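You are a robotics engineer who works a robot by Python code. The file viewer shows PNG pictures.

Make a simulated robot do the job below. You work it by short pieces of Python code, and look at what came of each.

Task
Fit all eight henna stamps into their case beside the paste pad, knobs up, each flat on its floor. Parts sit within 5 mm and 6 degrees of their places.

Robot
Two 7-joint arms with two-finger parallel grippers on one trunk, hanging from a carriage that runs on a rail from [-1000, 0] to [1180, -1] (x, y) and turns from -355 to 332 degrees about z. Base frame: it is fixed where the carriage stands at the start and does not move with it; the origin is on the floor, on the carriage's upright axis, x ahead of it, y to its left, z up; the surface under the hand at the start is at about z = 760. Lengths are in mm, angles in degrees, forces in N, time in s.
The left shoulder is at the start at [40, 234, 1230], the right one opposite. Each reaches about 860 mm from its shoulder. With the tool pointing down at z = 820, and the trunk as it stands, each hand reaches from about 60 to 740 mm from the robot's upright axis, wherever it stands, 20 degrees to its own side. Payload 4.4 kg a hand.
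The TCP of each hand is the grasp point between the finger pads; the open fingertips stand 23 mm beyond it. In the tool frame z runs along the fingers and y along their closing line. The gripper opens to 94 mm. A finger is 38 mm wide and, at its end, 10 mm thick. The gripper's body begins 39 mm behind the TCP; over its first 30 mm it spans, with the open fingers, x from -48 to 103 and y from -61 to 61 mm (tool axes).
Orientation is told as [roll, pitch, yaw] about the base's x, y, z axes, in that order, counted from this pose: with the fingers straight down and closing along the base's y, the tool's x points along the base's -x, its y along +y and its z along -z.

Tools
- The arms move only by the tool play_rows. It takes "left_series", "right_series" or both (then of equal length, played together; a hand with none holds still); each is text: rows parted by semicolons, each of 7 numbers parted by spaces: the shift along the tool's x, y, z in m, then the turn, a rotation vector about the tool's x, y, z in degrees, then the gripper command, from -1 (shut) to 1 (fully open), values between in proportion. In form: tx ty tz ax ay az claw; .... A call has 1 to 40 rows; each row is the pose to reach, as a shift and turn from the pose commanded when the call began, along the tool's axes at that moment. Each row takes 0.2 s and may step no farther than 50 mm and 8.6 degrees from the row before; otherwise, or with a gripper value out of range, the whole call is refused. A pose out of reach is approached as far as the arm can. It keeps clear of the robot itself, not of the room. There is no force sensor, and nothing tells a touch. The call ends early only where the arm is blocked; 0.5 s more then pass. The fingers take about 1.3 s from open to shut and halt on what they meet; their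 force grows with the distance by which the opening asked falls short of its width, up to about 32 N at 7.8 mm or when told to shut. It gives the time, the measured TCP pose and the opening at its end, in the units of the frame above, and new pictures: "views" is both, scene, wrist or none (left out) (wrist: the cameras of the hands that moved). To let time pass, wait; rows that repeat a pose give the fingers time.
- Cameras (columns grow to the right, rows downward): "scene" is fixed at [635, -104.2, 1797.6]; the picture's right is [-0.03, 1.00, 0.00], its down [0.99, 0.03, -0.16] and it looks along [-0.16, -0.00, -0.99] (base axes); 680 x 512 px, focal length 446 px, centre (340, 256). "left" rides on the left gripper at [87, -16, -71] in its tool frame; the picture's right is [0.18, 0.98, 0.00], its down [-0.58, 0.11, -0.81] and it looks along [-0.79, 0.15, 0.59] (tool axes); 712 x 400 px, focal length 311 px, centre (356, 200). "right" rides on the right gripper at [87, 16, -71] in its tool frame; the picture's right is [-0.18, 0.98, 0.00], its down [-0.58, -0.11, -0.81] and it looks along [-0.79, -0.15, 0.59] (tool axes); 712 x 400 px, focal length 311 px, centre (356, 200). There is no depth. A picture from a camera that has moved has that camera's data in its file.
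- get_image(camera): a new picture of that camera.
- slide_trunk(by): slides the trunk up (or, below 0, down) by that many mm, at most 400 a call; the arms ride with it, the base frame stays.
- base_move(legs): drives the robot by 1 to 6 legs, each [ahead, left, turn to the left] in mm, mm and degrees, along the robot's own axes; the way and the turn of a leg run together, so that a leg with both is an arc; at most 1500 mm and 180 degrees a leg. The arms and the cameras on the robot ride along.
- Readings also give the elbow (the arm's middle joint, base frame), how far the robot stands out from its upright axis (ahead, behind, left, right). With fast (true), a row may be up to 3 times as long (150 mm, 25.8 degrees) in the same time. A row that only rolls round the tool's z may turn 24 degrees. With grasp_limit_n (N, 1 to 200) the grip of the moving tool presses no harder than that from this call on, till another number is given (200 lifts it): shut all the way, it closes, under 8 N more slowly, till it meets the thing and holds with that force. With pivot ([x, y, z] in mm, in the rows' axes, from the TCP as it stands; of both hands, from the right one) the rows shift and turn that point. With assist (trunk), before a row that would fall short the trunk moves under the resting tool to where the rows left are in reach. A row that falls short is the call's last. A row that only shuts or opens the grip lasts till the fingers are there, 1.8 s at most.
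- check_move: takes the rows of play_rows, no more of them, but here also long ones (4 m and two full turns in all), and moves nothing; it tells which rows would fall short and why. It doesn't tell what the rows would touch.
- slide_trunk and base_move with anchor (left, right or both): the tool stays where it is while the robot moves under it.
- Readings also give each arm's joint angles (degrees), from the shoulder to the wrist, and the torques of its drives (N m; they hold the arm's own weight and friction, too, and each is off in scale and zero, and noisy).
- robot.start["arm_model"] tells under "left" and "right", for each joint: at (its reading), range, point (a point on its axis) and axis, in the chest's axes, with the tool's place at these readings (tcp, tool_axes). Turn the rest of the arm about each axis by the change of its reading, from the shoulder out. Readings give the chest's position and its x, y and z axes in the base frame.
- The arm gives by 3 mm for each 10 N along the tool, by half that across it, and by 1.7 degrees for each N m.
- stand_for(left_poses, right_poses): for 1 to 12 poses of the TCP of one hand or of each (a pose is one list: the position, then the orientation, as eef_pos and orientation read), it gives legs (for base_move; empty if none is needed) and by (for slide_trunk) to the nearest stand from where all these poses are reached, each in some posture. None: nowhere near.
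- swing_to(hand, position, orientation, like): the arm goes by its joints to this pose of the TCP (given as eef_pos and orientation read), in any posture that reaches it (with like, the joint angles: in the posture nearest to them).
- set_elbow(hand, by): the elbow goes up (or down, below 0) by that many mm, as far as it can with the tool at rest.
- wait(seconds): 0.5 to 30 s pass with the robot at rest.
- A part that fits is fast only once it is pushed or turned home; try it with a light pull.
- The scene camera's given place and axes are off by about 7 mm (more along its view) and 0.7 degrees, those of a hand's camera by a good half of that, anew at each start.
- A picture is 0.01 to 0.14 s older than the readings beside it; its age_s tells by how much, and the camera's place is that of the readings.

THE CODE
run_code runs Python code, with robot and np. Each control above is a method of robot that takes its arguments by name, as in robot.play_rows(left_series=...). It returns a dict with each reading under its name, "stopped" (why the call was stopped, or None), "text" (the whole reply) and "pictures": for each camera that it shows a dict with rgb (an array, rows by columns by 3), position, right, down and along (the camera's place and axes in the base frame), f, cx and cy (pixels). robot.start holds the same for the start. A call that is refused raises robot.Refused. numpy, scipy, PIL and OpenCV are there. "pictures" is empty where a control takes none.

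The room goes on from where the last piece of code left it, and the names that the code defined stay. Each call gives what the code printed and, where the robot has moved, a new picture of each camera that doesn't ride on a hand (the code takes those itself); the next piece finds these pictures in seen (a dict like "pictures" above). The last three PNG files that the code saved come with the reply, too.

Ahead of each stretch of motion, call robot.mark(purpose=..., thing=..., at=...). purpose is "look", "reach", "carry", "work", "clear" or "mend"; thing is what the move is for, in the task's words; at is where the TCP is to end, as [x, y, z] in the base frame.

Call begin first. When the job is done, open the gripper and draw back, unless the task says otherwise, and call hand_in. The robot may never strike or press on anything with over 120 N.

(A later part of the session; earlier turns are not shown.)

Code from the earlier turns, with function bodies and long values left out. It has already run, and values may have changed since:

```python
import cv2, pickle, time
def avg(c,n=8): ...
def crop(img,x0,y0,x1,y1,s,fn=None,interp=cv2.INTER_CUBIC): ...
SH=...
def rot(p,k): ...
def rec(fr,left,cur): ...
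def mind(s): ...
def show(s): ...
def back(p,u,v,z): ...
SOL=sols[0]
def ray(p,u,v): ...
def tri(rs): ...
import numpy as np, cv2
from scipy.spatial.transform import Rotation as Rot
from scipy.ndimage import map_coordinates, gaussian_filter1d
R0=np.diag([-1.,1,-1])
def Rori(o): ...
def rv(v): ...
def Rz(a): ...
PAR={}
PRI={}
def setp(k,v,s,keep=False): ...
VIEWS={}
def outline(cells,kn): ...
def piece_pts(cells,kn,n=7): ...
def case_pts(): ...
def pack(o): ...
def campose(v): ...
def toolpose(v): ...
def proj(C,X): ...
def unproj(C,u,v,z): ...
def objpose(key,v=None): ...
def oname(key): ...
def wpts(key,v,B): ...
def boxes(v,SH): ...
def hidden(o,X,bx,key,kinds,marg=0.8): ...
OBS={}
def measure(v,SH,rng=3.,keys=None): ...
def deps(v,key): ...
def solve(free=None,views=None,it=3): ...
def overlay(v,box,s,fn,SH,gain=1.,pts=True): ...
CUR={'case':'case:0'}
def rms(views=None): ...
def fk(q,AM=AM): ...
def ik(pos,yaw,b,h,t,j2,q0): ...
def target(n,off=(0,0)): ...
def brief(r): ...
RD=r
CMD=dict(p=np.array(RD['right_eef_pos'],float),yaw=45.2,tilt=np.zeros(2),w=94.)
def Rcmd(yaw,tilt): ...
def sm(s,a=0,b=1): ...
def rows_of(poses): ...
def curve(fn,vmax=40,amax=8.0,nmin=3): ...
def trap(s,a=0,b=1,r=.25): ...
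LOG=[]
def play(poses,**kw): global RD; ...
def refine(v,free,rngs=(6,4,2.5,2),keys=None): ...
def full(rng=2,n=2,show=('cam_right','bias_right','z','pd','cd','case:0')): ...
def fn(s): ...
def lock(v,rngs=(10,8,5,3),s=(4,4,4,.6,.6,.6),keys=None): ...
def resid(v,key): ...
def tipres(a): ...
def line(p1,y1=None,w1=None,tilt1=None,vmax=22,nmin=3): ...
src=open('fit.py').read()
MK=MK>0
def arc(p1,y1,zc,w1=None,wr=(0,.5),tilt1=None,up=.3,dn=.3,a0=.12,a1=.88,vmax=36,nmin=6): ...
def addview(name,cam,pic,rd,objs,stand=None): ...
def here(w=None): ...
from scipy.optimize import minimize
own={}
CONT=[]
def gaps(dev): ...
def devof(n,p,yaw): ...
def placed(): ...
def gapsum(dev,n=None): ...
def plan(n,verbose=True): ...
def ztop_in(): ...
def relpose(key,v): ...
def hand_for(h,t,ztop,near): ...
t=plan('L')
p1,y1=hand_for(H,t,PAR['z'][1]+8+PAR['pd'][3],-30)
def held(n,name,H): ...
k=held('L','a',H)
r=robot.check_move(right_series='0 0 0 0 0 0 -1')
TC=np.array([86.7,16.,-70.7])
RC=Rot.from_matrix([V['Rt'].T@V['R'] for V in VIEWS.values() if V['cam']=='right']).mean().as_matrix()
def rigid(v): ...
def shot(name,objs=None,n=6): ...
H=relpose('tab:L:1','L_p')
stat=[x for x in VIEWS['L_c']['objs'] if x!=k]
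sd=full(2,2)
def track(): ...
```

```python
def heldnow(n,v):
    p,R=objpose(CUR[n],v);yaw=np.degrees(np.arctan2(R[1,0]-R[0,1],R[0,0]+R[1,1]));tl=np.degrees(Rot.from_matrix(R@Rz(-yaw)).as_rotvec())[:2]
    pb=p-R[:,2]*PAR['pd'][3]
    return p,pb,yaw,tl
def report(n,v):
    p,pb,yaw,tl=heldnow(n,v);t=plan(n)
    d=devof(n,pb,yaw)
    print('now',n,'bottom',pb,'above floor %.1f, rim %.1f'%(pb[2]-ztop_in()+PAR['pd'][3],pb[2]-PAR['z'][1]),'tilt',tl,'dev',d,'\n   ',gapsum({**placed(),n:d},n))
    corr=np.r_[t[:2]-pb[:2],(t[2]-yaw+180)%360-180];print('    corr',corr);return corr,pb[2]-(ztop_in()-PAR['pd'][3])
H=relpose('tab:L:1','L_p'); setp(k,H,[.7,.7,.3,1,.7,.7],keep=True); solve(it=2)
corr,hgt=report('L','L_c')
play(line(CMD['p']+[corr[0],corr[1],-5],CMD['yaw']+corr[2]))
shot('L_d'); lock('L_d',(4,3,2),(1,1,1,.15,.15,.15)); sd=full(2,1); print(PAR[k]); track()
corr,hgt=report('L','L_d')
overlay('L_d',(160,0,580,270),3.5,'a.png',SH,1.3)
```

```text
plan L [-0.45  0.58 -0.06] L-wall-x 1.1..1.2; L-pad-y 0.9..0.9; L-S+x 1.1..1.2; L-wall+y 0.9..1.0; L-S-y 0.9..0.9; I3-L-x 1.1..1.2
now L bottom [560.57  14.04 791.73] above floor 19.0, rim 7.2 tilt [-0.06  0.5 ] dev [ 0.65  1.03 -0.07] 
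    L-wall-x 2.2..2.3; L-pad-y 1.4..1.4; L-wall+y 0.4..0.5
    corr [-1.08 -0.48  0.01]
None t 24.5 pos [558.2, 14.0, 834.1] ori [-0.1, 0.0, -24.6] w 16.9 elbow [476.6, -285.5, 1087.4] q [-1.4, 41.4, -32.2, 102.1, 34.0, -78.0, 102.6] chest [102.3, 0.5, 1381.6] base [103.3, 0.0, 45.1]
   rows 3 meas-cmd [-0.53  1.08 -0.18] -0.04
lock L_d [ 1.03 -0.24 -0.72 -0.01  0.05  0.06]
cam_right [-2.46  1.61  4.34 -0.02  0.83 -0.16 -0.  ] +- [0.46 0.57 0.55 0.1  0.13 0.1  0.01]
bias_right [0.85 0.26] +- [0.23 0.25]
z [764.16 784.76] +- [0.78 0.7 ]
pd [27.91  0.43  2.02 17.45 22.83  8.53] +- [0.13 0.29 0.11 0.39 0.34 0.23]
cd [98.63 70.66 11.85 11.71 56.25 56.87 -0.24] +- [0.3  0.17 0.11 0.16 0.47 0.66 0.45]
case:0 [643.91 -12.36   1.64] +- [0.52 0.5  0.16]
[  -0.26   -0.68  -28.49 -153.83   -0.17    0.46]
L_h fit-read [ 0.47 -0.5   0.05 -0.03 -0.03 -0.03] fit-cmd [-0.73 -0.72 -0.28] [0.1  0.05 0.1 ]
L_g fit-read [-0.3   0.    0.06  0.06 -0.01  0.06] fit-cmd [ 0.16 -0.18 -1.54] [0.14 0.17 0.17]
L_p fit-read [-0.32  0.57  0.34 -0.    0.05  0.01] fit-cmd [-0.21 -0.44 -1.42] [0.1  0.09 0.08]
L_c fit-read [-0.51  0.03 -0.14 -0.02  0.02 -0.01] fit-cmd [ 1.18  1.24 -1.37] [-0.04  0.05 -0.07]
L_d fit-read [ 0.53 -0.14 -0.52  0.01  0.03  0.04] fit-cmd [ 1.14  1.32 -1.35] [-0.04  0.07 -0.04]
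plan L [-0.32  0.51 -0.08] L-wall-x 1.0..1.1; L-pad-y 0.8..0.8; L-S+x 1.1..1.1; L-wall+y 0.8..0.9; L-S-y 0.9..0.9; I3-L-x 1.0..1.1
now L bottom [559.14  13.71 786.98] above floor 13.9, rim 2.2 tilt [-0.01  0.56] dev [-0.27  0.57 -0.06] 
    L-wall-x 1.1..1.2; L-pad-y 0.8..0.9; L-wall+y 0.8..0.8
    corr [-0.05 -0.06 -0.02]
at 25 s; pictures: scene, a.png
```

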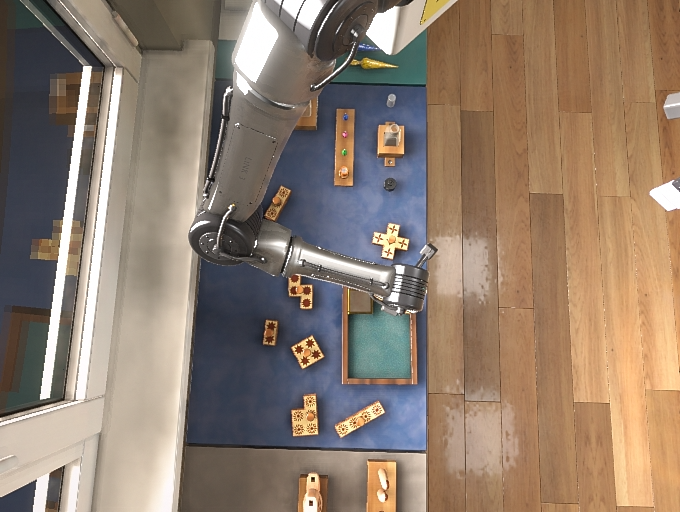

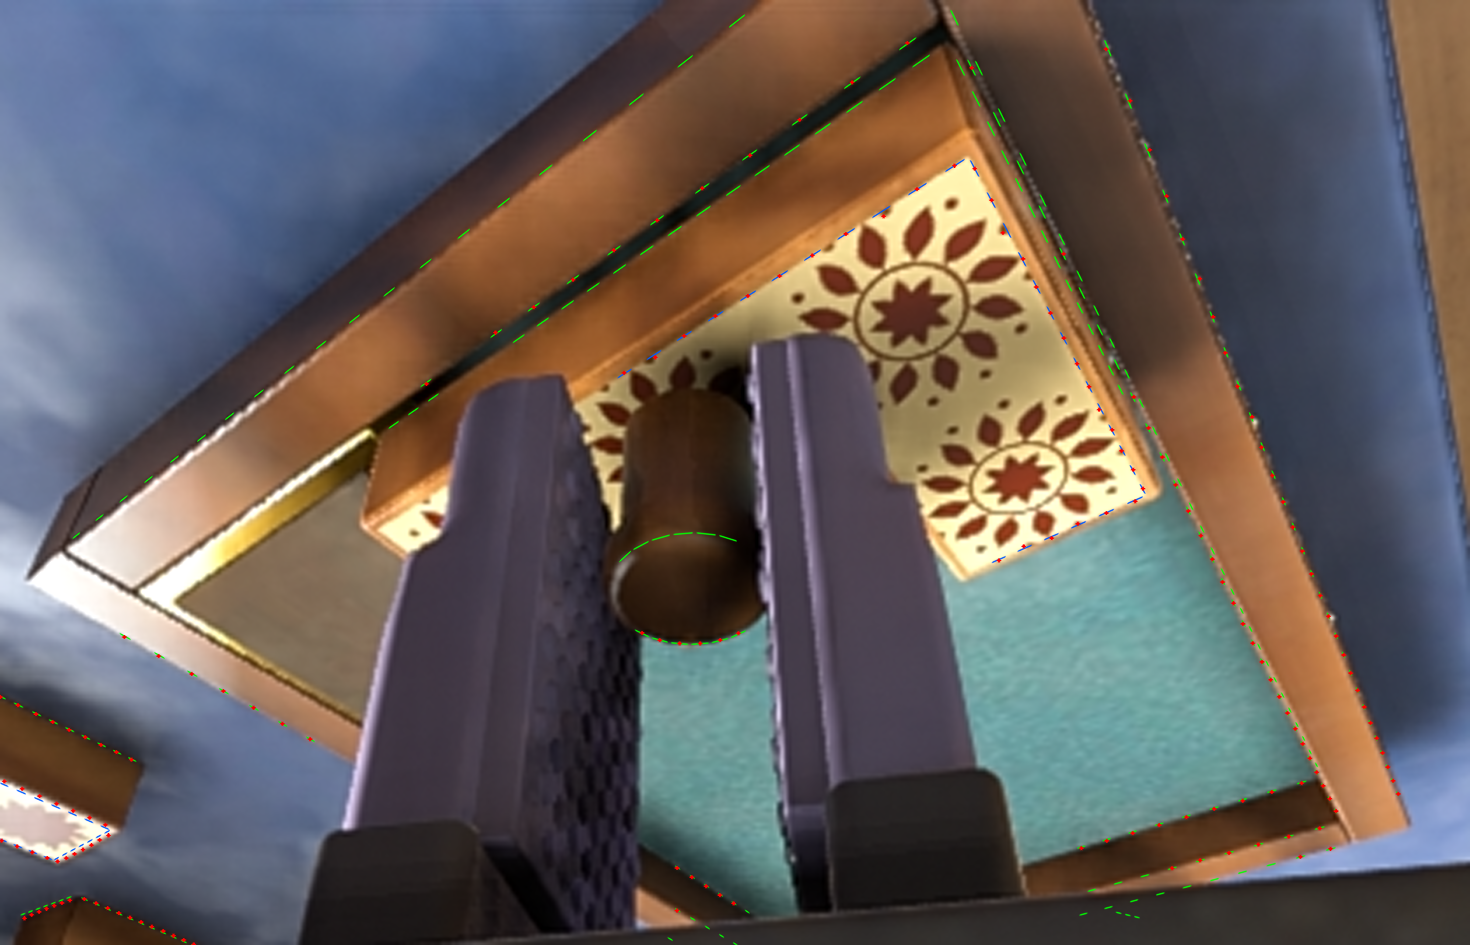

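```python
def descend(corr,hgt,entry=(0,0),final=(0,0),press=0.2,zin=5):
    p0=CMD['p'].copy();y=CMD['yaw']+corr[2];t=CMD['tilt'].copy();w=CMD['w'];e=np.array(entry,float);f=np.array(final,float)
    zs=[-min(1.,hgt*.08),-hgt*.25,-hgt*.5,-hgt*.78,-hgt+.7,-hgt-press];ks=[0,0,0,.5,1,1]
    return [(np.r_[p0[:2]+corr[:2]+e+(f-e)*a,p0[2]+z],y,t,w) for z,a in zip(zs,ks)]
play(descend(corr,hgt,entry=(.3,0),final=(-.4,.1)))
k2=held('L','b',PAR[k]); shot('L_e'); refine('L_e',[k2],(4,2),keys=[k2]); print(PAR[k],PAR[k2])
lock('L_e',(4,3,2),(1,1,1,.15,.15,.15),keys=[x for x in CUR.values() if x!=k2]); track(); report('L','L_e')
overlay('L_e',(160,0,580,270),3.5,'a.png',SH,1.3)
```

```text
None t 25.9 pos [559.7, 14.7, 819.0] ori [-0.1, 0.0, -24.6] w 16.9 elbow [474.3, -284.6, 1082.9] q [-1.3, 40.4, -32.7, 99.6, 33.3, -76.4, 101.8] chest [102.3, 0.5, 1381.7] base [103.3, 0.0, 45.1]
   rows 6 meas-cmd [ 1.41  1.74 -1.15] -0.02
[  -0.26   -0.68  -28.49 -153.83   -0.17    0.46] [  -0.13   -0.66  -28.62 -153.79   -0.06    0.33]
lock L_e [-0.61  0.05  0.16 -0.    0.08 -0.04]
L_h fit-read [ 0.47 -0.5   0.05 -0.03 -0.03 -0.03] fit-cmd [-0.73 -0.72 -0.28] [0.1  0.05 0.1 ]
L_g fit-read [-0.3   0.    0.06  0.06 -0.01  0.06] fit-cmd [ 0.16 -0.18 -1.54] [0.14 0.17 0.17]
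L_p fit-read [-0.32  0.57  0.34 -0.    0.05  0.01] fit-cmd [-0.21 -0.44 -1.42] [0.1  0.09 0.08]
L_c fit-read [-0.51  0.03 -0.14 -0.02  0.02 -0.01] fit-cmd [ 1.18  1.24 -1.37] [-0.04  0.05 -0.07]
L_d fit-read [ 0.53 -0.14 -0.52  0.01  0.03  0.04] fit-cmd [ 1.14  1.32 -1.35] [-0.04  0.07 -0.04]
L_e fit-read [-0.61  0.05  0.16 -0.    0.08 -0.04] fit-cmd [ 1.6   1.55 -0.92] [-0.08  0.11 -0.09]
plan L [-0.32  0.51 -0.08] L-wall-x 1.0..1.1; L-pad-y 0.8..0.8; L-S+x 1.1..1.1; L-wall+y 0.8..0.9; L-S-y 0.9..0.9; I3-L-x 1.0..1.1
now L bottom [559.31  13.93 773.16] above floor 0.1, rim -11.6 tilt [0.01 0.44] dev [-0.1   0.79 -0.1 ] 
    L-wall-x 1.2..1.4; L-pad-y 1.0..1.1; L-wall+y 0.5..0.6
    corr [-0.21 -0.28  0.02]
at 26 s; pictures: scene, a.png
```

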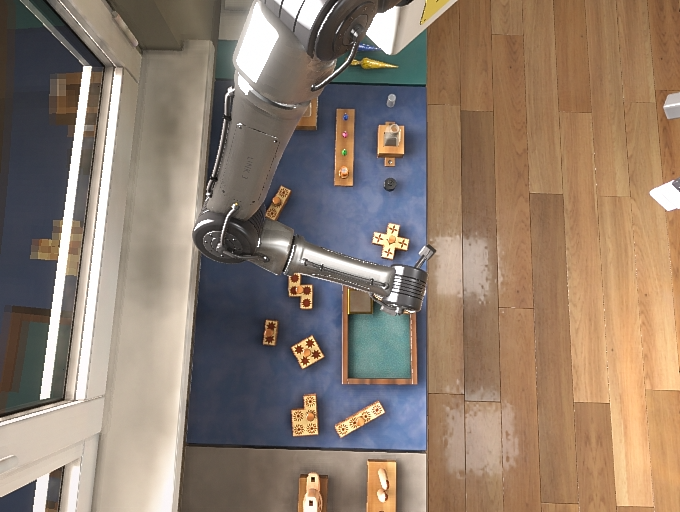

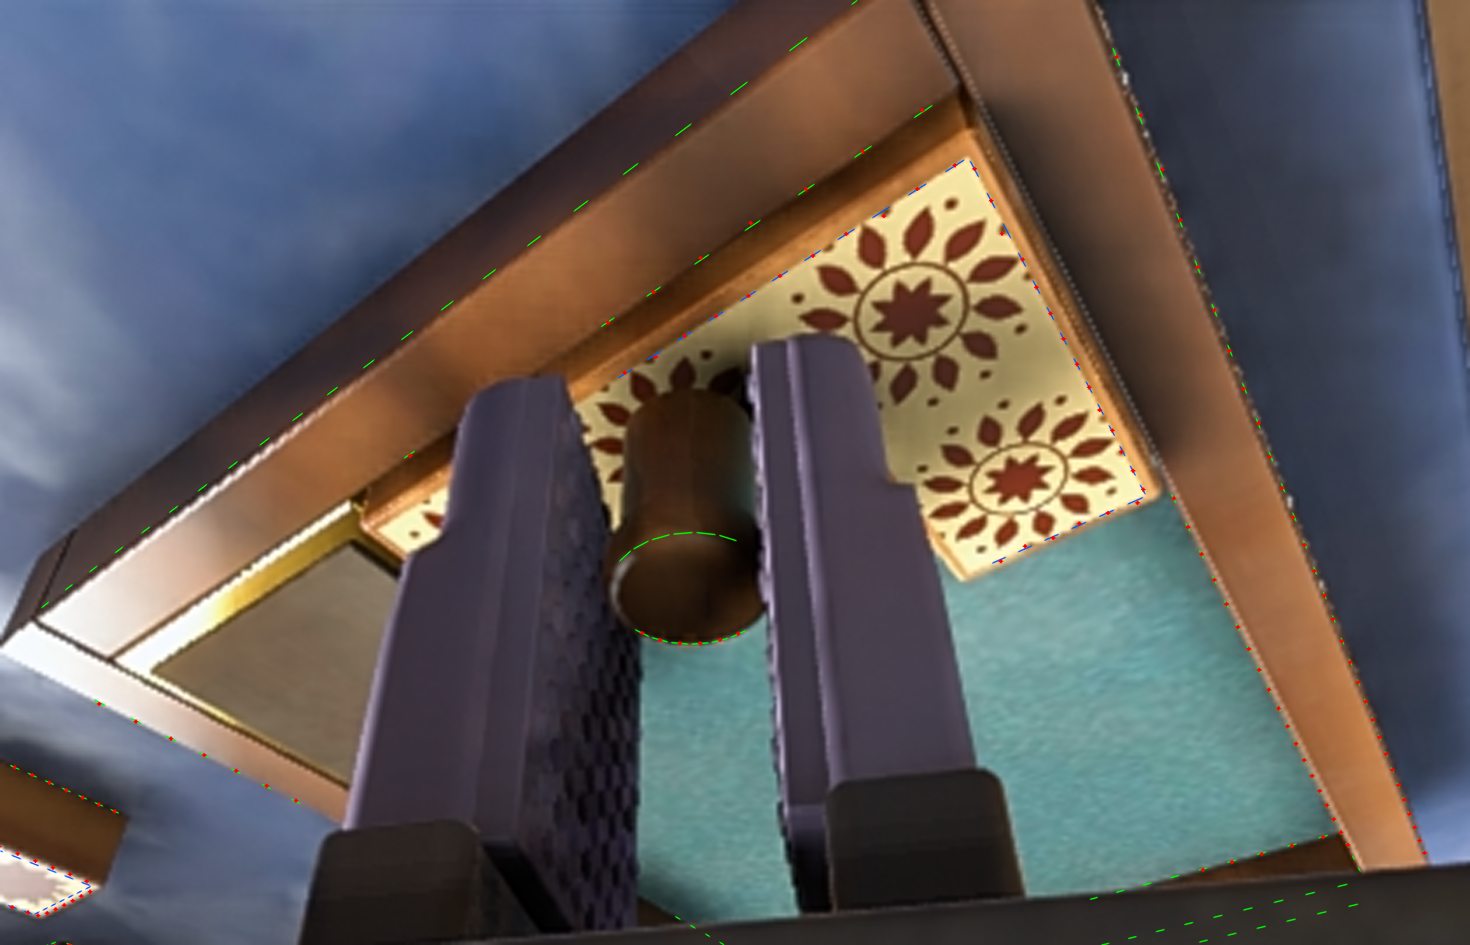

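```python
robot.mark(purpose='clear',thing='L-shaped henna stamp',at=[float(x) for x in CMD['p']])
play([here(32.)])
def setin(n,v,tag='0'):
    p,pb,yaw,tl=heldnow(n,v);key='in:%s:%s'%(n,tag);setp(key,[pb[0],pb[1],yaw],[3,3,3]);CUR[n]=key;return key
ki=setin('L','L_e'); kf='free:L:r'; setp(kf,[*PAR[ki][:2],ztop_in(),PAR[ki][2],0,0],[3,3,3,3,3,3])
shot('L_r'); PAR['view_L_r'][:3]=toolpose('L_e')[0]-VIEWS['L_r']['tcp']
refine('L_r',[ki],(4,2),keys=[ki]); sd=full(2,1); print(PAR[ki],sd[ki],gapsum(placed())); rms(['L_e','L_r'])
overlay('L_r',(160,0,580,270),3.5,'a.png',SH,1.3)
def jac(q):
    p,R,_=fk(q);J=[]
    for i in range(7):
        d=np.array(q,float);d[i]+=.01;p2,R2,_=fk(d);J.append(np.r_[p2-p,Rot.from_matrix(R2@R.T).as_rotvec()*200]/.01)
    return np.array(J).T
CH=np.array([101,0.3,1380.5]);RCH=Rz(45.2)
def simpath(q,poses,W=np.ones(7)):
    q=np.array(q,float);out=[]
    for P_,yaw in poses:
        pt=RCH.T@(np.array(P_)-CH);Rt=RCH.T@Rori([0,0,yaw])
        for _ in range(3):
            p,R,_=fk(q);e=np.r_[pt-p,Rot.from_matrix(Rt@R.T).as_rotvec()*200];q+=W*(np.linalg.pinv(jac(q)*W)@e)
        out.append(np.r_[q,CH+RCH@fk(q)[2][3]])
    return np.array(out)
def lin(a,ya,b,yb,n=25): return [(np.array(a)+(np.array(b)-a)*s,ya+(yb-ya)*s) for s in np.linspace(0,1,n)]
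print(simpath([42.5,40.4,-48.6,96.2,56.3,-98.6,40.2],lin([662,181,1043],45,[456,-129,858],120))[-1],'real 1.5 70 -70.5 122.4 24 -56 -5.8')
print(simpath([0.3,56.9,-73.9,117.3,15.5,-62.3,-1.2],lin([388,-94,810],120,[388,-94,870],120,5)+lin([388,-94,870],120,[560,14,870],-24.6)+lin([560,14,870],-24.6,[560,14,838],-24.6,5))[-1],'real -1.3 41.8 -32 102.8 34.3 -78.6 102.9')
for yw in (-25,-80,30):
    o=simpath(RD['right_joint angles'],lin([560,14,819],-24.6,[560,14,860],-24.6,5)+lin([560,14,860],-24.6,[348,-256,860],yw)+lin([348,-256,860],yw,[348,-256,811],yw,5));print(yw,o[-1],o[:,8].min())
```

```text
None t 26.7 pos [559.8, 14.3, 818.6] ori [-0.1, 0.0, -24.6] w 31.9 elbow [472.4, -284.6, 1084.8] q [-1.4, 40.4, -32.6, 99.6, 33.3, -76.3, 101.8] chest [102.3, 0.5, 1381.6] base [103.3, 0.0, 45.1]
   rows 1 meas-cmd [ 1.51  1.34 -1.55] -0.02
cam_right [-2.4   1.87  4.15  0.02  0.77 -0.12 -0.  ] +- [0.44 0.54 0.53 0.09 0.12 0.09 0.01]
bias_right [0.86 0.27] +- [0.22 0.24]
z [764.42 784.9 ] +- [0.72 0.66]
pd [27.97  0.35  2.03 17.27 23.07  8.44] +- [0.12 0.27 0.1  0.32 0.28 0.2 ]
cd [98.68 70.67 11.84 11.7  56.31 56.88 -0.23] +- [0.29 0.16 0.08 0.16 0.47 0.66 0.45]
case:0 [644.18 -12.46   1.59] +- [0.45 0.45 0.15]
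[ 559.98   13.77 -178.46] [0.45 0.42 0.29] L-wall-x 1.6..1.6; L-pad-y 0.7..0.8; L-wall+y 0.5..0.5
L_e  L:37/0.15 case:69/0.15 S:92/0.18 I2:10/1.11
L_r  L:44/0.13 case:70/0.15 S:91/0.21 I2:11/1.03
[   2.83   70.08  -71.88  122.31   24.14  -55.98   -5.34  550.37 -365.1  1225.66] real 1.5 70 -70.5 122.4 24 -56 -5.8
[  -1.38   41.7   -31.81  102.76   34.3   -78.64  102.57  477.32 -289.42 1089.34] real -1.3 41.8 -32 102.8 34.3 -78.6 102.9
-25 [ -54.41   53.42  -26.19  115.59    4.83  -46.02  124.45  380.31 -466.15 1221.33] -476.1659378784711
-80 [ -61.59   36.32   -7.11  115.6    13.04  -49.23  152.36  272.67 -469.84 1208.51] -485.7593044241207
30 [ -41.98   62.58  -45.53  115.59   -1.2   -45.61   87.21  444.94 -443.15 1222.94] -446.33451097284416
at 27 s; pictures: scene, a.png
```

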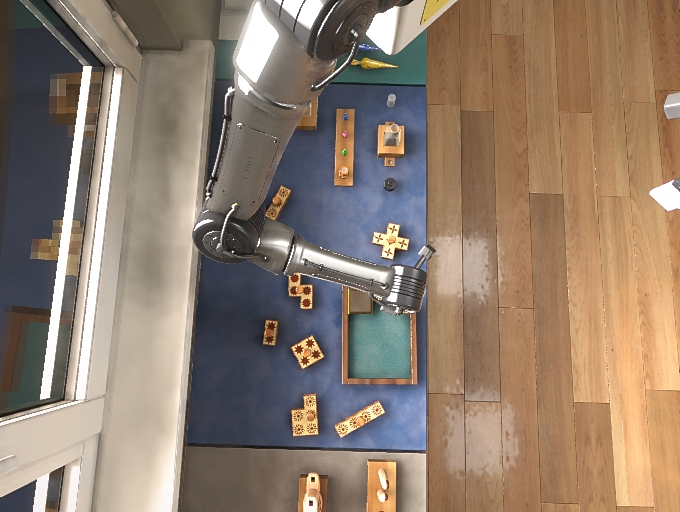

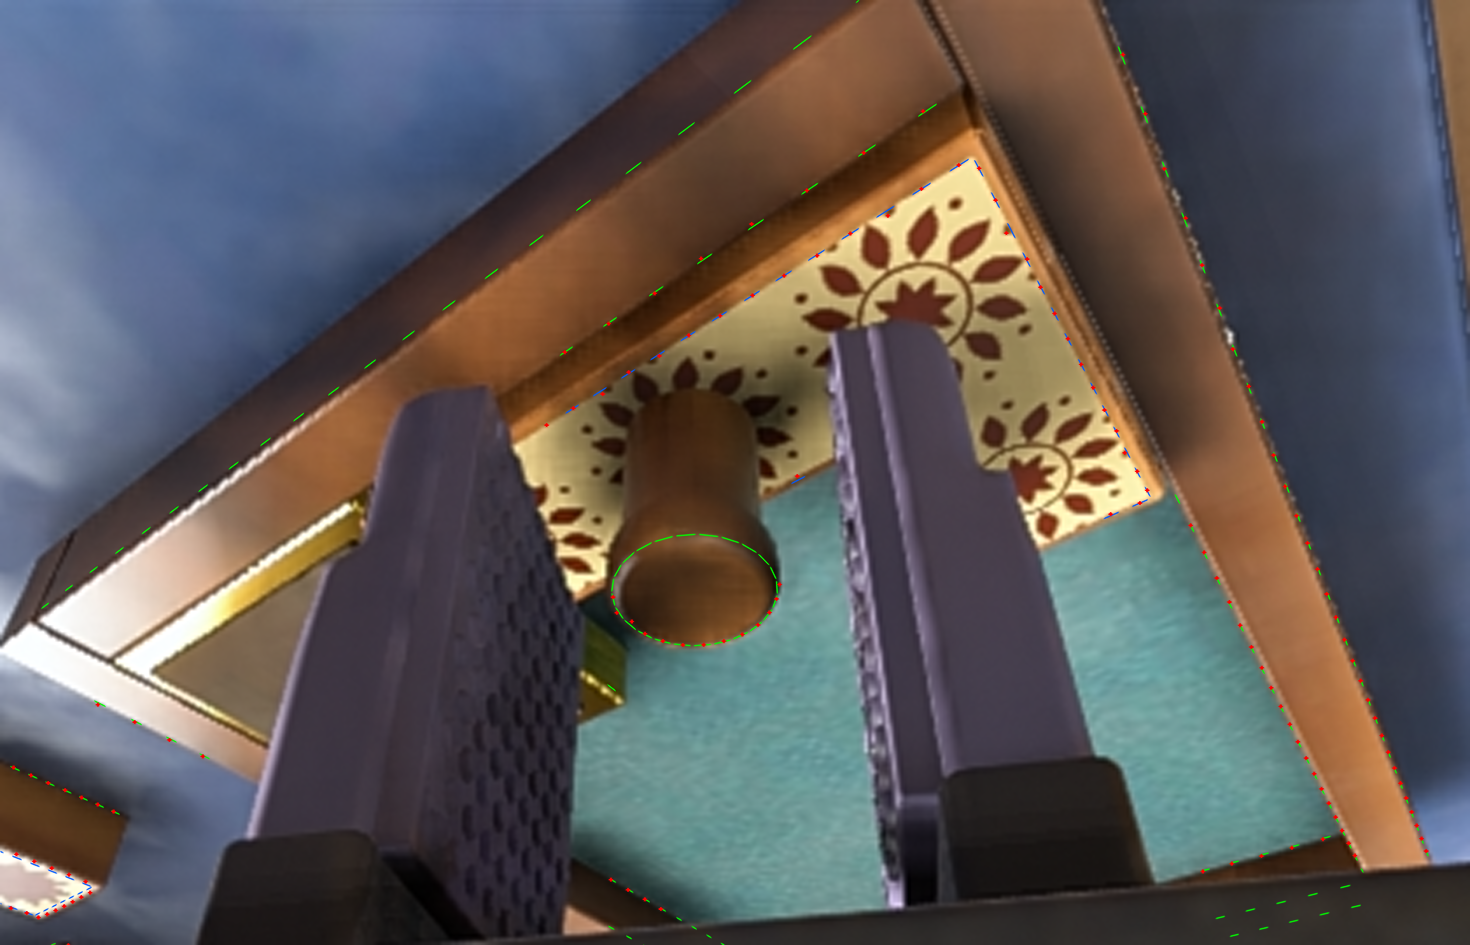

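```python
def elbow_check(poses):
    o=simpath(RD['right_joint angles'],[(p[0],p[1]) for p in poses]);print('elbow y min %.0f, z min %.0f, end'%(o[:,8].min(),o[:,9].min()),o[-1].round(0));return o
def pick(n,name,yaw,zc=858,w=32.,ymin=-450,off=(0,0),**kw):
    tg=np.r_[PAR[CUR[n]][:2]+off,811.]
    ps=arc(tg,yaw,zc,w,(.25,.6),**{**dict(up=.22,dn=.28,a0=.14,a1=.8,nmin=12),**kw})
    o=elbow_check(ps); assert o[:,8].min()>ymin
    robot.mark(purpose='reach',thing=name,at=[float(x) for x in tg])
    play(ps+[(*ps[-1][:3],0.)],grasp_limit_n=6)
    v=n+'_g'; shot(v); return v
print(PAR[CUR['I3']],sd[CUR['I3']])
v=pick('I3','three-cell bar henna stamp',45)
overlay(v,(0,0,712,400),2,'a.png',SH,1.3)
```

```text
[ 350.53 -254.93  -25.5 ] [1.15 0.97 1.18]
elbow y min -440, z min 1086, end [ -38.   64.  -50.  116.   -2.  -46.   75.  457. -437. 1223.]
None t 32.9 pos [352.4, -254.4, 810.4] ori [-0.2, -0.1, 45.0] w 16.9 elbow [461.2, -433.3, 1219.3] q [-37.5, 64.1, -51.0, 115.5, -2.1, -45.9, 75.6] chest [102.3, 0.5, 1381.4] base [103.3, 0.0, 45.1]
   rows 22 meas-cmd [ 1.87  0.53 -0.6 ] 0.0
at 33 s; pictures: scene, a.png
```

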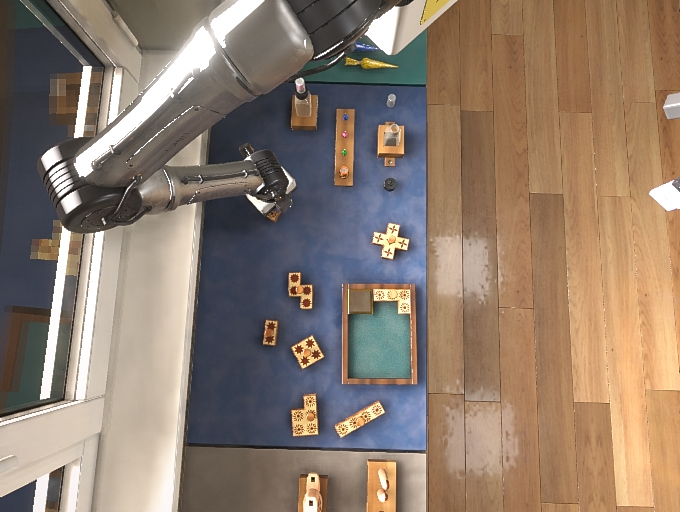

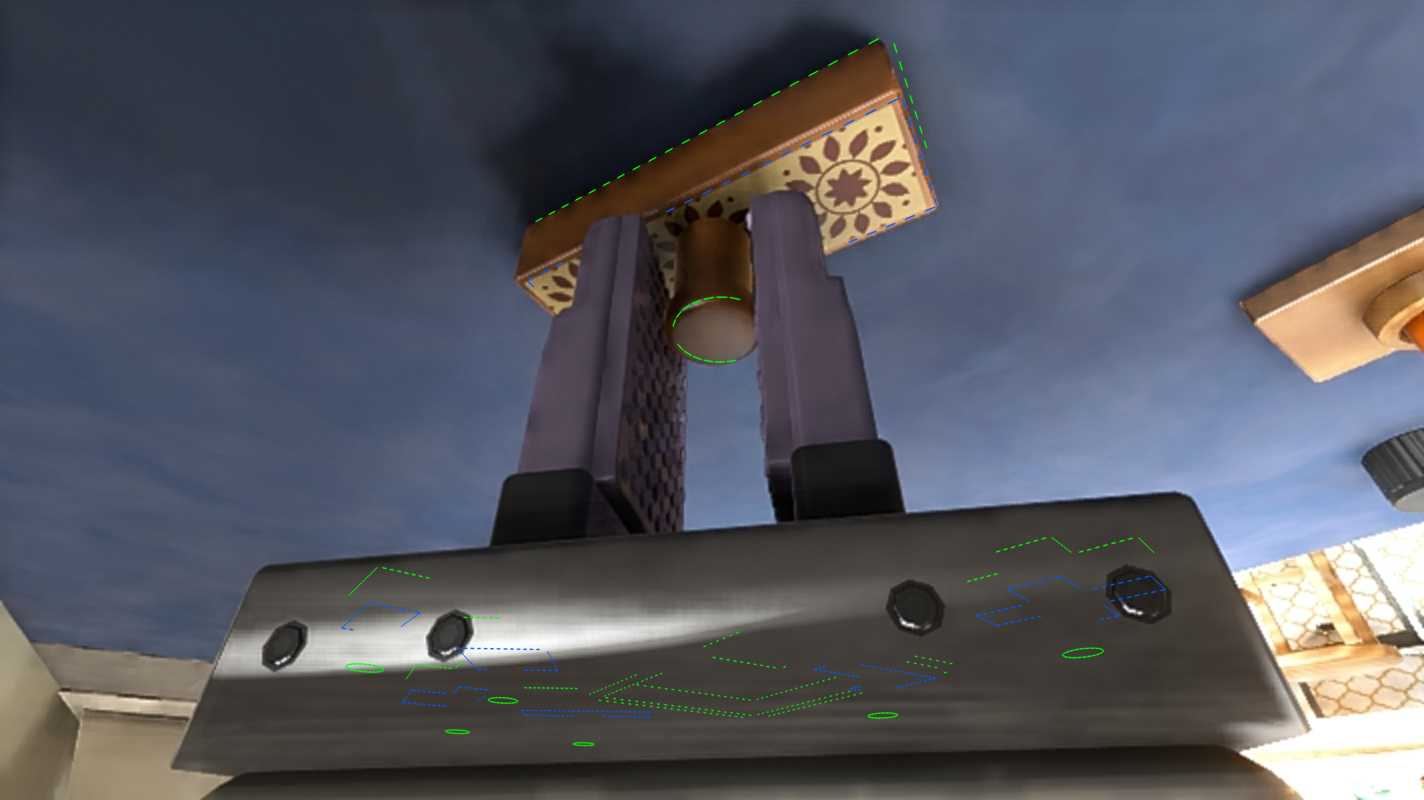

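```python
def inhand(n,v):
    old=CUR[n];key='tab:%s:g'%n;setp(key,PAR[old],[5,5,5]);CUR[n]=key
    VIEWS[v]['objs']=list(CUR.values())
    refine(v,[key],(7,5,3,2),keys=[key]);measure(v,SH,3);solve(free=[key,'view_'+v],views=[v]);measure(v,SH,2);solve(it=2)
    H=relpose(key,v);print('shift',PAR[key]-PAR[old],'held',H);rms([v]);return H
TRK=np.array([1.3,1.3,-1.2])
def carry(n,name,H,near,clear=4.,zc=875,ymin=-450,**kw):
    t=plan(n);p1,y1=hand_for(H,t,ztop_in()+clear+PAR['pd'][3],near);p1=p1-TRK
    ps=arc(p1,y1,zc,**{**dict(up=.25,dn=.26,a0=.08,a1=.86,nmin=12),**kw});o=elbow_check(ps);assert o[:,8].min()>ymin
    robot.mark(purpose='carry',thing=name,at=[float(p1[0]),float(p1[1]),float(ztop_in()-H[2])])
    play(ps)
    k=held(n,'a',H);setp(k,H,[1.,1.,.5,1.5,1.,1.]);v=n+'_c';shot(v);return k,v
def assess(v,k,big=True):
    refine(v,[k],(5,3,2),keys=[k]);print('held',PAR[k],'prior',PRI[k][0])
    lock(v,(6,4,3) if big else (4,3,2),(1.5,1.5,1.5,.2,.2,.2),keys=[x for x in VIEWS[v]['objs'] if x!=k])
    sd=full(2,1,('pd','cd','z','case:0'));rms([v]);print('held',PAR[k],sd[k]);p,R=toolpose(v);print('fit-cmd',p-VIEWS[v]['cmd']['p'])
    print('placed',gapsum(placed()))
H=inhand('I3',v)
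k,v=carry('I3','three-cell bar henna stamp',H,70)
assess(v,k);corr,hgt=report('I3',v)
overlay(v,(130,0,600,270),3.2,'a.png',SH,1.3)
```

```text
shift [ 0.48 -0.09  0.09] held [ -1.63   0.24 -27.89 -70.43   0.18   0.11]
I3_g  I3:55/0.37
plan I3 [ 0.43  0.21 -0.38] I3-X+x 0.5..0.6; I3-X+y 0.7..0.8; I3-O-y 0.8..1.0; I3-L-x 0.5..0.6; I3-S+y 0.6..0.8; I3-pad-y 0.4..0.6
elbow y min -438, z min 1154, end [  11.   55.  -49.   97.   47.  -66.   10.  550. -295. 1154.]
None t 37.2 pos [616.2, -13.0, 839.7] ori [-0.1, 0.2, 71.8] w 16.8 elbow [547.9, -296.4, 1151.6] q [10.9, 54.3, -48.6, 97.1, 46.8, -66.6, 9.1] chest [102.3, 0.5, 1381.4] base [103.3, 0.0, 45.1]
   rows 19 meas-cmd [ 0.14 -0.17 -1.18] 0.16
held [ -2.04   0.91 -27.65 -70.44   0.11   0.11] prior [ -1.63   0.24 -27.89 -70.43   0.18   0.11]
lock I3_c [ 0.14  0.46 -0.92  0.21 -0.16  0.09]
pd [27.93  0.57  2.01 17.68 23.01  8.3 ] +- [0.1  0.23 0.08 0.27 0.24 0.18]
cd [98.62 70.69 11.84 11.61 56.54 57.28 -0.51] +- [0.24 0.15 0.08 0.13 0.34 0.58 0.38]
z [764.06 784.71] +- [0.61 0.55]
case:0 [644.17 -12.74   1.53] +- [0.37 0.34 0.13]
I3_c  I3:33/0.19 case:75/0.21 L:43/0.93 I4:59/0.36
held [ -2.13   0.79 -27.72 -70.48   0.05   0.15] [0.4  0.3  0.43 0.49 0.64 0.78]
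fit-cmd [ 0.77  0.16 -1.92]
placed L-wall-x 1.5..1.5; L-pad-y 0.8..0.8; L-wall+y 0.6..0.6
plan I3 [ 0.13  0.46 -0.64] I3-X+x 1.0..1.3; I3-X+y 1.1..1.3; I3-O-y 1.2..1.7; I3-L-x 1.0..1.3; I3-S+y 0.9..1.2; I3-pad-y 0.6..0.9
now I3 bottom [615.42 -14.58 793.56] above floor 20.5, rim 8.8 tilt [-0.24  0.05] dev [-0.85 -1.07 -0.17] 
    I3-L-x 0.1..0.2; I3-pad-y -1.0..-0.9
    corr [ 0.94  1.56 -0.48]
at 37 s; pictures: scene, a.png
```

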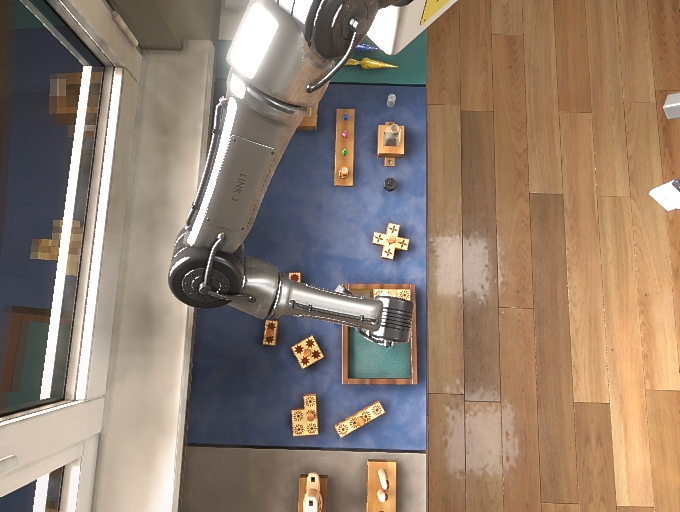

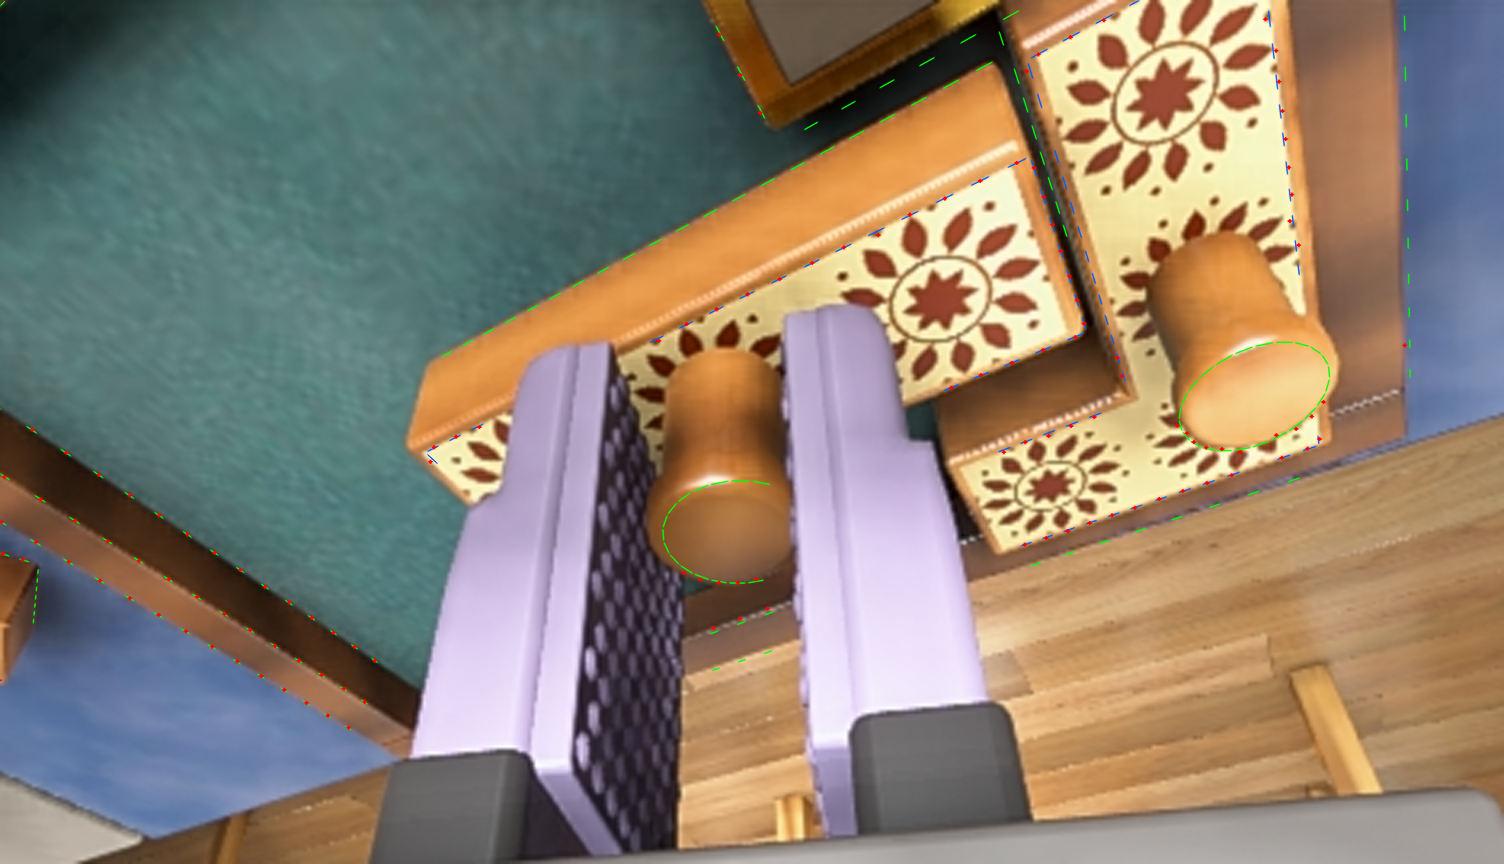

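```python
from scipy.ndimage import gaussian_filter
msrc=src[src.index('def measure'):src.index('def resid')]
msrc=msrc.replace("if k[i]=='label': s=-(g[:,1]*.8+g[:,2]*.2)","if k[i]=='label': s=-(g[:,1]-.62*g[:,0])*2.2 if dist[i]<260 else -(g[:,1]*.8+g[:,2]*.2)").replace('def measure(','def measure_e(')
exec(msrc)
ORD={};RAD={n:(4.9,10.6) for n in ('L','I3','P','I4')};RAD.update({n:(3.5,11.) for n in ('I2','O','S','X')})
def feat(V):
    if 'feat' not in V:
        im=gaussian_filter(V['img'],(.5,.5,0)); V['feat']=np.clip((im[...,1]+3)/(im[...,0]+3),.3,1.0)
    return V['feat']
def cellpatch(v,key,cell,bx):
    V=VIEWS[v];C=campose(v);n=oname(key);p,R=objpose(key,v);kn=SH[n][1];m=np.array([cell[0]-kn[0],cell[1]-kn[1],0.])
    g=np.arange(-14,14.01,.25);gx,gy=np.meshgrid(g,g,indexing='ij');X=p+(m*PAR['pd'][0]+np.stack([gx.ravel(),gy.ravel(),0*gx.ravel()],1))@R.T
    if (((X-C[0])@C[1])[:,2]<20).any(): return None
    u=proj(C,X);Hh,W=V['img'].shape[:2];ok=(u[:,0]>1)&(u[:,0]<W-1)&(u[:,1]>1)&(u[:,1]<Hh-1)
    if 'mask' in V: ok&=~V['mask'][np.clip(u[:,1],0,Hh-1).astype(int),np.clip(u[:,0],0,W-1).astype(int)]
    if ok.mean()<.3: return None
    F=map_coordinates(feat(V),[u[:,1]-.5,u[:,0]-.5],order=1,mode='nearest').reshape(gx.shape)
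    Xs=X.reshape(*gx.shape,3)[::4,::4].reshape(-1,3);hs=hidden(C[0],Xs,bx,key,np.array(['label']*len(Xs)),.5).reshape(29,29)
    hs=map_coordinates(hs.astype(float),[(gx+14),(gy+14)],order=1)>.01
    uu=u.reshape(*gx.shape,2);Jm=np.stack([uu[60,56]-uu[52,56],uu[56,60]-uu[56,52]],1)/2
    return F,ok.reshape(gx.shape)&~hs,m,Jm
def polar(F,c,rs,an): return map_coordinates(F,[(c[0]+rs[:,None]*np.cos(an)+14)*4,(c[1]+rs[:,None]*np.sin(an)+14)*4],order=1,mode='nearest')
def centre(F,M,n,rr,rng):
    rs=np.arange(rr[0],rr[1],.3);m=int(np.ceil(144/n));an=np.arange(n*m)*2*np.pi/(n*m);Mf=M.astype(float)
    def cost(c,w):
        P_=polar(F,c,rs,an).reshape(len(rs),n,m);cnt=w.sum(1,keepdims=True);mu=(P_*w).sum(1,keepdims=True)/np.maximum(cnt,1)
        return ((P_-mu)*w*(cnt>1)).ravel(),P_
    c=np.zeros(2);w=(polar(Mf,c,rs,an)>.99).reshape(len(rs),n,m)
    if w.mean()<(.45 if n>4 else .7): return None
    if rng>2:
        gr=[np.array([a,b]) for a in np.arange(-2.4,2.5,.6) for b in np.arange(-2.4,2.5,.6)];c=min(gr,key=lambda c:(cost(c,w)[0]**2).sum())
    for it in range(5):
        w=(polar(Mf,c,rs,an)>.99).reshape(len(rs),n,m);r,P_=cost(c,w);J=np.stack([(cost(c+d,w)[0]-cost(c-d,w)[0])/.3 for d in np.eye(2)*.15],1)
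        c=c-np.clip(np.linalg.lstsq(J,r,rcond=None)[0],-.5,.5)
    q=(r**2).sum()/(((P_-P_[w].mean())*w)**2).sum()
    return c,q,w.mean()
CTR={}
def measure(v,SH,rng=3.,keys=None):
    measure_e(v,SH,rng,keys);V=VIEWS[v]
    if V['cam']!='right': return
    bx=boxes(v,SH);C=campose(v)
    for key in (keys or V['objs']):
        n=oname(key)
        if n not in ORD or key in V.get('skip',()): continue
        p,R=objpose(key,v)
        if np.linalg.norm(p-C[0])>280: continue
        for cell in SH[n][0]:
            ck=(v,key,cell)
            if rng>2 or ck not in CTR:
                CTR[ck]=None;cp=cellpatch(v,key,cell,bx)
                if cp is None: continue
                F,M,m,Jm=cp
                if np.linalg.svd(Jm)[1].min()<.75: continue
                o=centre(F,M,ORD[n],RAD[n],3)
                if o is None or o[1]>.35 or np.abs(o[0]).max()>3.2: continue
                CTR[ck]=(proj(C,p+R@(m*PAR['pd'][0]+[*o[0],0]))[0],m,o[1],o[2])
            if CTR[ck] is None: continue
            u,m,q,vis=CTR[ck];B=np.zeros((2,6,3));B[:,0]=m
            add=dict(B=B,m=np.array([u,u]),n=np.eye(2),w=np.ones(2)*(8 if vis>.85 else 4),k=np.array(['ctr']*2),face=np.zeros(2))
            o=OBS.get((v,key));OBS[(v,key)]=add if o is None else {f:np.concatenate([o[f],add[f]]) for f in add}
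def order(v,key):
    bx=boxes(v,SH);out=[]
    for cell in SH[oname(key)][0]:
        cp=cellpatch(v,key,cell,bx)
        if cp is None: continue
        F,M,_,_=cp;rs=np.arange(7,10,.3);an=np.arange(180)*np.pi/90;w=polar(M*1.,[0,0],rs,an);P_=polar(F,[0,0],rs,an)
        if w.mean()<.5: continue
        S_=(np.abs(np.fft.rfft((P_-P_[w>.9].mean())*w,axis=1))**2).sum(0);out.append((int(np.argmax(S_[4:20])+4),round(float(w.mean()),2)))
    return out
for a in [('L_h','tab:L:0'),('L_h','tab:X:0'),('I3_g','tab:I3:g'),('right0','tab:O:0'),('right0','tab:I2:0'),('right0','tab:P:0'),('left0','tab:I4:0'),('left0','tab:S:0')]: print(a,order(*a))
ORD.update(L=12,I3=12,X=4,O=9,I2=9)
t0=time.time()
for rng in (4,3,2):
    for vv in VIEWS: measure(vv,SH,rng)
    sd=solve(it=2)
print(time.time()-t0)
for kk in ('cam_right','bias_right','pd','cd','z','case:0',k): print(kk,PAR[kk],sd[kk])
def ctrrep(views=None):
    for g,o in OBS.items():
        if (views is None or g[0] in views) and (o['k']=='ctr').any(): print(g,(resid(*g)/o['w'])[o['k']=='ctr'])
ctrrep();rms(['I3_c']);print(gapsum(placed()));corr,hgt=report('I3',v)
overlay(v,(130,0,600,270),3.2,'a.png',SH,1.1)
```

```text
('L_h', 'tab:L:0') [(12, 0.98), (12, 0.89), (12, 0.85)]
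('L_h', 'tab:X:0') [(4, 1.0), (4, 0.98)]
('I3_g', 'tab:I3:g') [(11, 0.68)]
('right0', 'tab:O:0') [(8, 1.0), (8, 0.5), (8, 1.0), (8, 0.72)]
('right0', 'tab:I2:0') [(8, 0.78)]
('right0', 'tab:P:0') [(12, 1.0), (12, 1.0), (4, 1.0)]
('left0', 'tab:I4:0') [(4, 1.0), (4, 0.79)]
('left0', 'tab:S:0') [(10, 0.78)]
6.876836776733398
cam_right [-2.21  1.3   4.91 -0.02  0.68 -0.05 -0.  ] [0.34 0.41 0.42 0.07 0.1  0.08 0.01]
bias_right [1.11 0.44] [0.17 0.17]
pd [28.07  1.24  2.48 18.1  23.06  8.5 ] [0.07 0.2  0.04 0.21 0.22 0.17]
cd [98.65 70.69 11.82 11.54 56.09 56.38  0.02] [0.23 0.14 0.08 0.13 0.28 0.36 0.3 ]
z [762.95 784.14] [0.55 0.52]
case:0 [644.43 -12.81   1.49] [0.36 0.34 0.12]
held:I3:a [ -2.57   0.81 -27.57 -70.45   0.75  -0.54] [0.39 0.29 0.42 0.5  0.67 0.78]
('L_h', 'tab:L:0') [ 0.01 -0.    0.02 -0.05 -0.03  0.  ]
('L_g', 'tab:L:1') [-0.01  0.06  0.08  0.14]
('L_p', 'tab:X:0') [-0.03  0.57]
('L_c', 'held:L:a') [-0.09 -0.12 -0.06 -0.03]
('L_d', 'held:L:a') [-0.08 -0.11 -0.04 -0.03]
('L_e', 'held:L:b') [-0.06 -0.12 -0.01 -0.02]
('L_r', 'in:L:0') [-0.03 -0.12]
('I3_g', 'tab:I3:g') [-0.05 -0.02]
('I3_c', 'held:I3:a') [ 4.92 -1.18]
('I3_c', 'in:L:0') [-0.09  0.08  0.02 -0.01]
I3_c  I3:34/0.38 case:94/0.21 L:59/0.22 I4:60/0.37
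L-wall-x 1.1..1.3; L-pad-y 2.5..2.5; L-wall+y 0.7..0.9
plan I3 [-0.51  0.3  -0.23] I3-X+x 2.4..2.6; I3-X+y 2.1..2.2; I3-O-y 2.1..2.3; I3-L-x 2.5..2.5; I3-S+y 2.0..2.2; I3-pad-y 1.9..2.0
now I3 bottom [614.97 -14.63 793.7 ] above floor 21.1, rim 9.6 tilt [0.64 0.59] dev [-1.43 -1.06 -0.16] 
    I3-L-x 1.6..1.6; I3-pad-y 0.5..0.6
    corr [ 0.88  1.38 -0.07]
at 37 s; pictures: a.png
```

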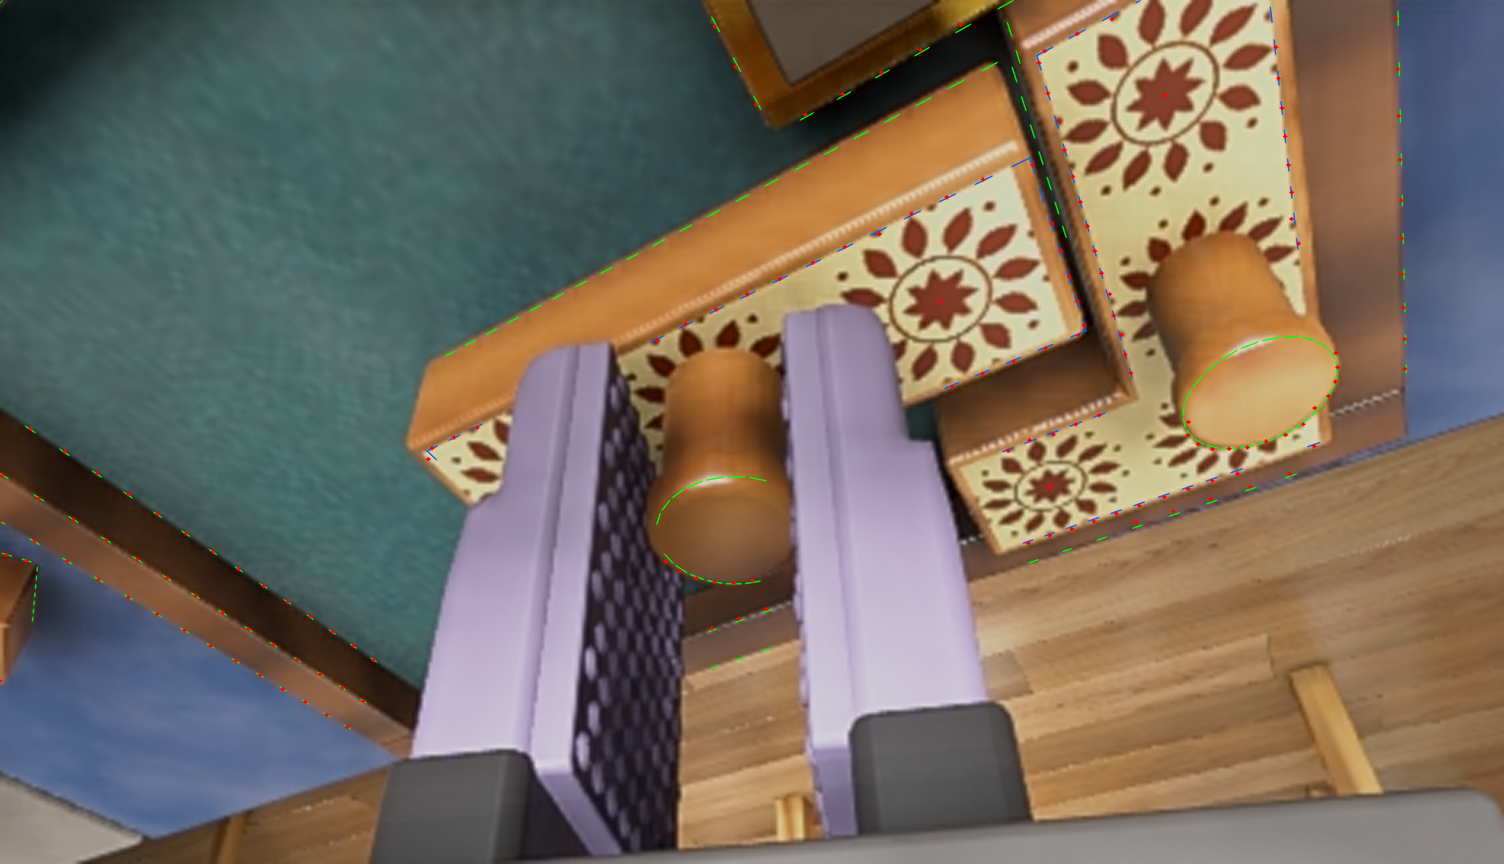

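```python
ORD.update(O=8,I2=8,P=12,I4=12)
ssrc=src[src.index('def solve'):src.index('def overlay')].replace("w=.35/(1+(r/1.3)**2)","w=.35/(1+(r/np.where(OBS[g]['k']=='ctr',SC[0],1.3))**2)")
SC=[3.];exec(ssrc)
def refine(v,free,rngs=(6,4,2.5,2),keys=None):
    for i,rng in enumerate(rngs):
        SC[0]=60. if i==0 else (10. if i==1 else 3.)
        measure(v,SH,rng,keys); sd=solve(free=free,views=[v])
    SC[0]=3.;return sd
H=relpose('tab:I3:g','I3_g');print(H);setp(k,H,[1,1,.4,1.5,1,1])
refine(v,[k],(4,3,2),keys=[k]);sd=full(2,2);print(PAR[k],sd[k]);ctrrep([v]);rms([v]);print(gapsum(placed()));corr,hgt=report('I3',v)
overlay(v,(130,0,600,270),3.2,'a.png',SH,1.1)
```

```text
[ -1.2   -0.75 -29.04 -70.54   0.18   0.11]
cam_right [-2.23  1.45  4.7  -0.03  0.69 -0.07 -0.  ] +- [0.34 0.4  0.41 0.07 0.1  0.08 0.01]
bias_right [1.04 0.51] +- [0.16 0.16]
z [763.23 784.43] +- [0.53 0.49]
pd [28.07  1.23  2.49 18.04 23.11  8.48] +- [0.07 0.2  0.04 0.2  0.22 0.17]
cd [98.64 70.69 11.81 11.53 56.05 56.28  0.06] +- [0.23 0.14 0.08 0.13 0.29 0.35 0.3 ]
case:0 [644.37 -12.78   1.5 ] +- [0.36 0.34 0.12]
[ -1.12  -0.67 -28.99 -70.51   0.33  -0.17] [0.37 0.28 0.35 0.46 0.62 0.83]
('I3_c', 'held:I3:a') [0.05 0.08]
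('I3_c', 'in:L:0') [-0.08  0.05  0.02 -0.01]
I3_c  I3:34/0.34 case:94/0.20 L:59/0.22 I4:60/0.37
L-wall-x 1.1..1.3; L-pad-y 2.6..2.6; L-wall+y 0.7..0.9
plan I3 [-0.5   0.26 -0.19] I3-X+x 2.4..2.5; I3-X+y 2.1..2.2; I3-O-y 2.1..2.3; I3-L-x 2.5..2.5; I3-S+y 2.0..2.2; I3-pad-y 1.9..2.0
now I3 bottom [616.91 -13.8  792.34] above floor 19.4, rim 7.9 tilt [0.16 0.3 ] dev [ 0.59 -0.3  -0.24] 
    I3-L-x 3.5..3.6; I3-pad-y 1.4..1.5
    corr [-1.11  0.53  0.05]
at 37 s; pictures: a.png
```

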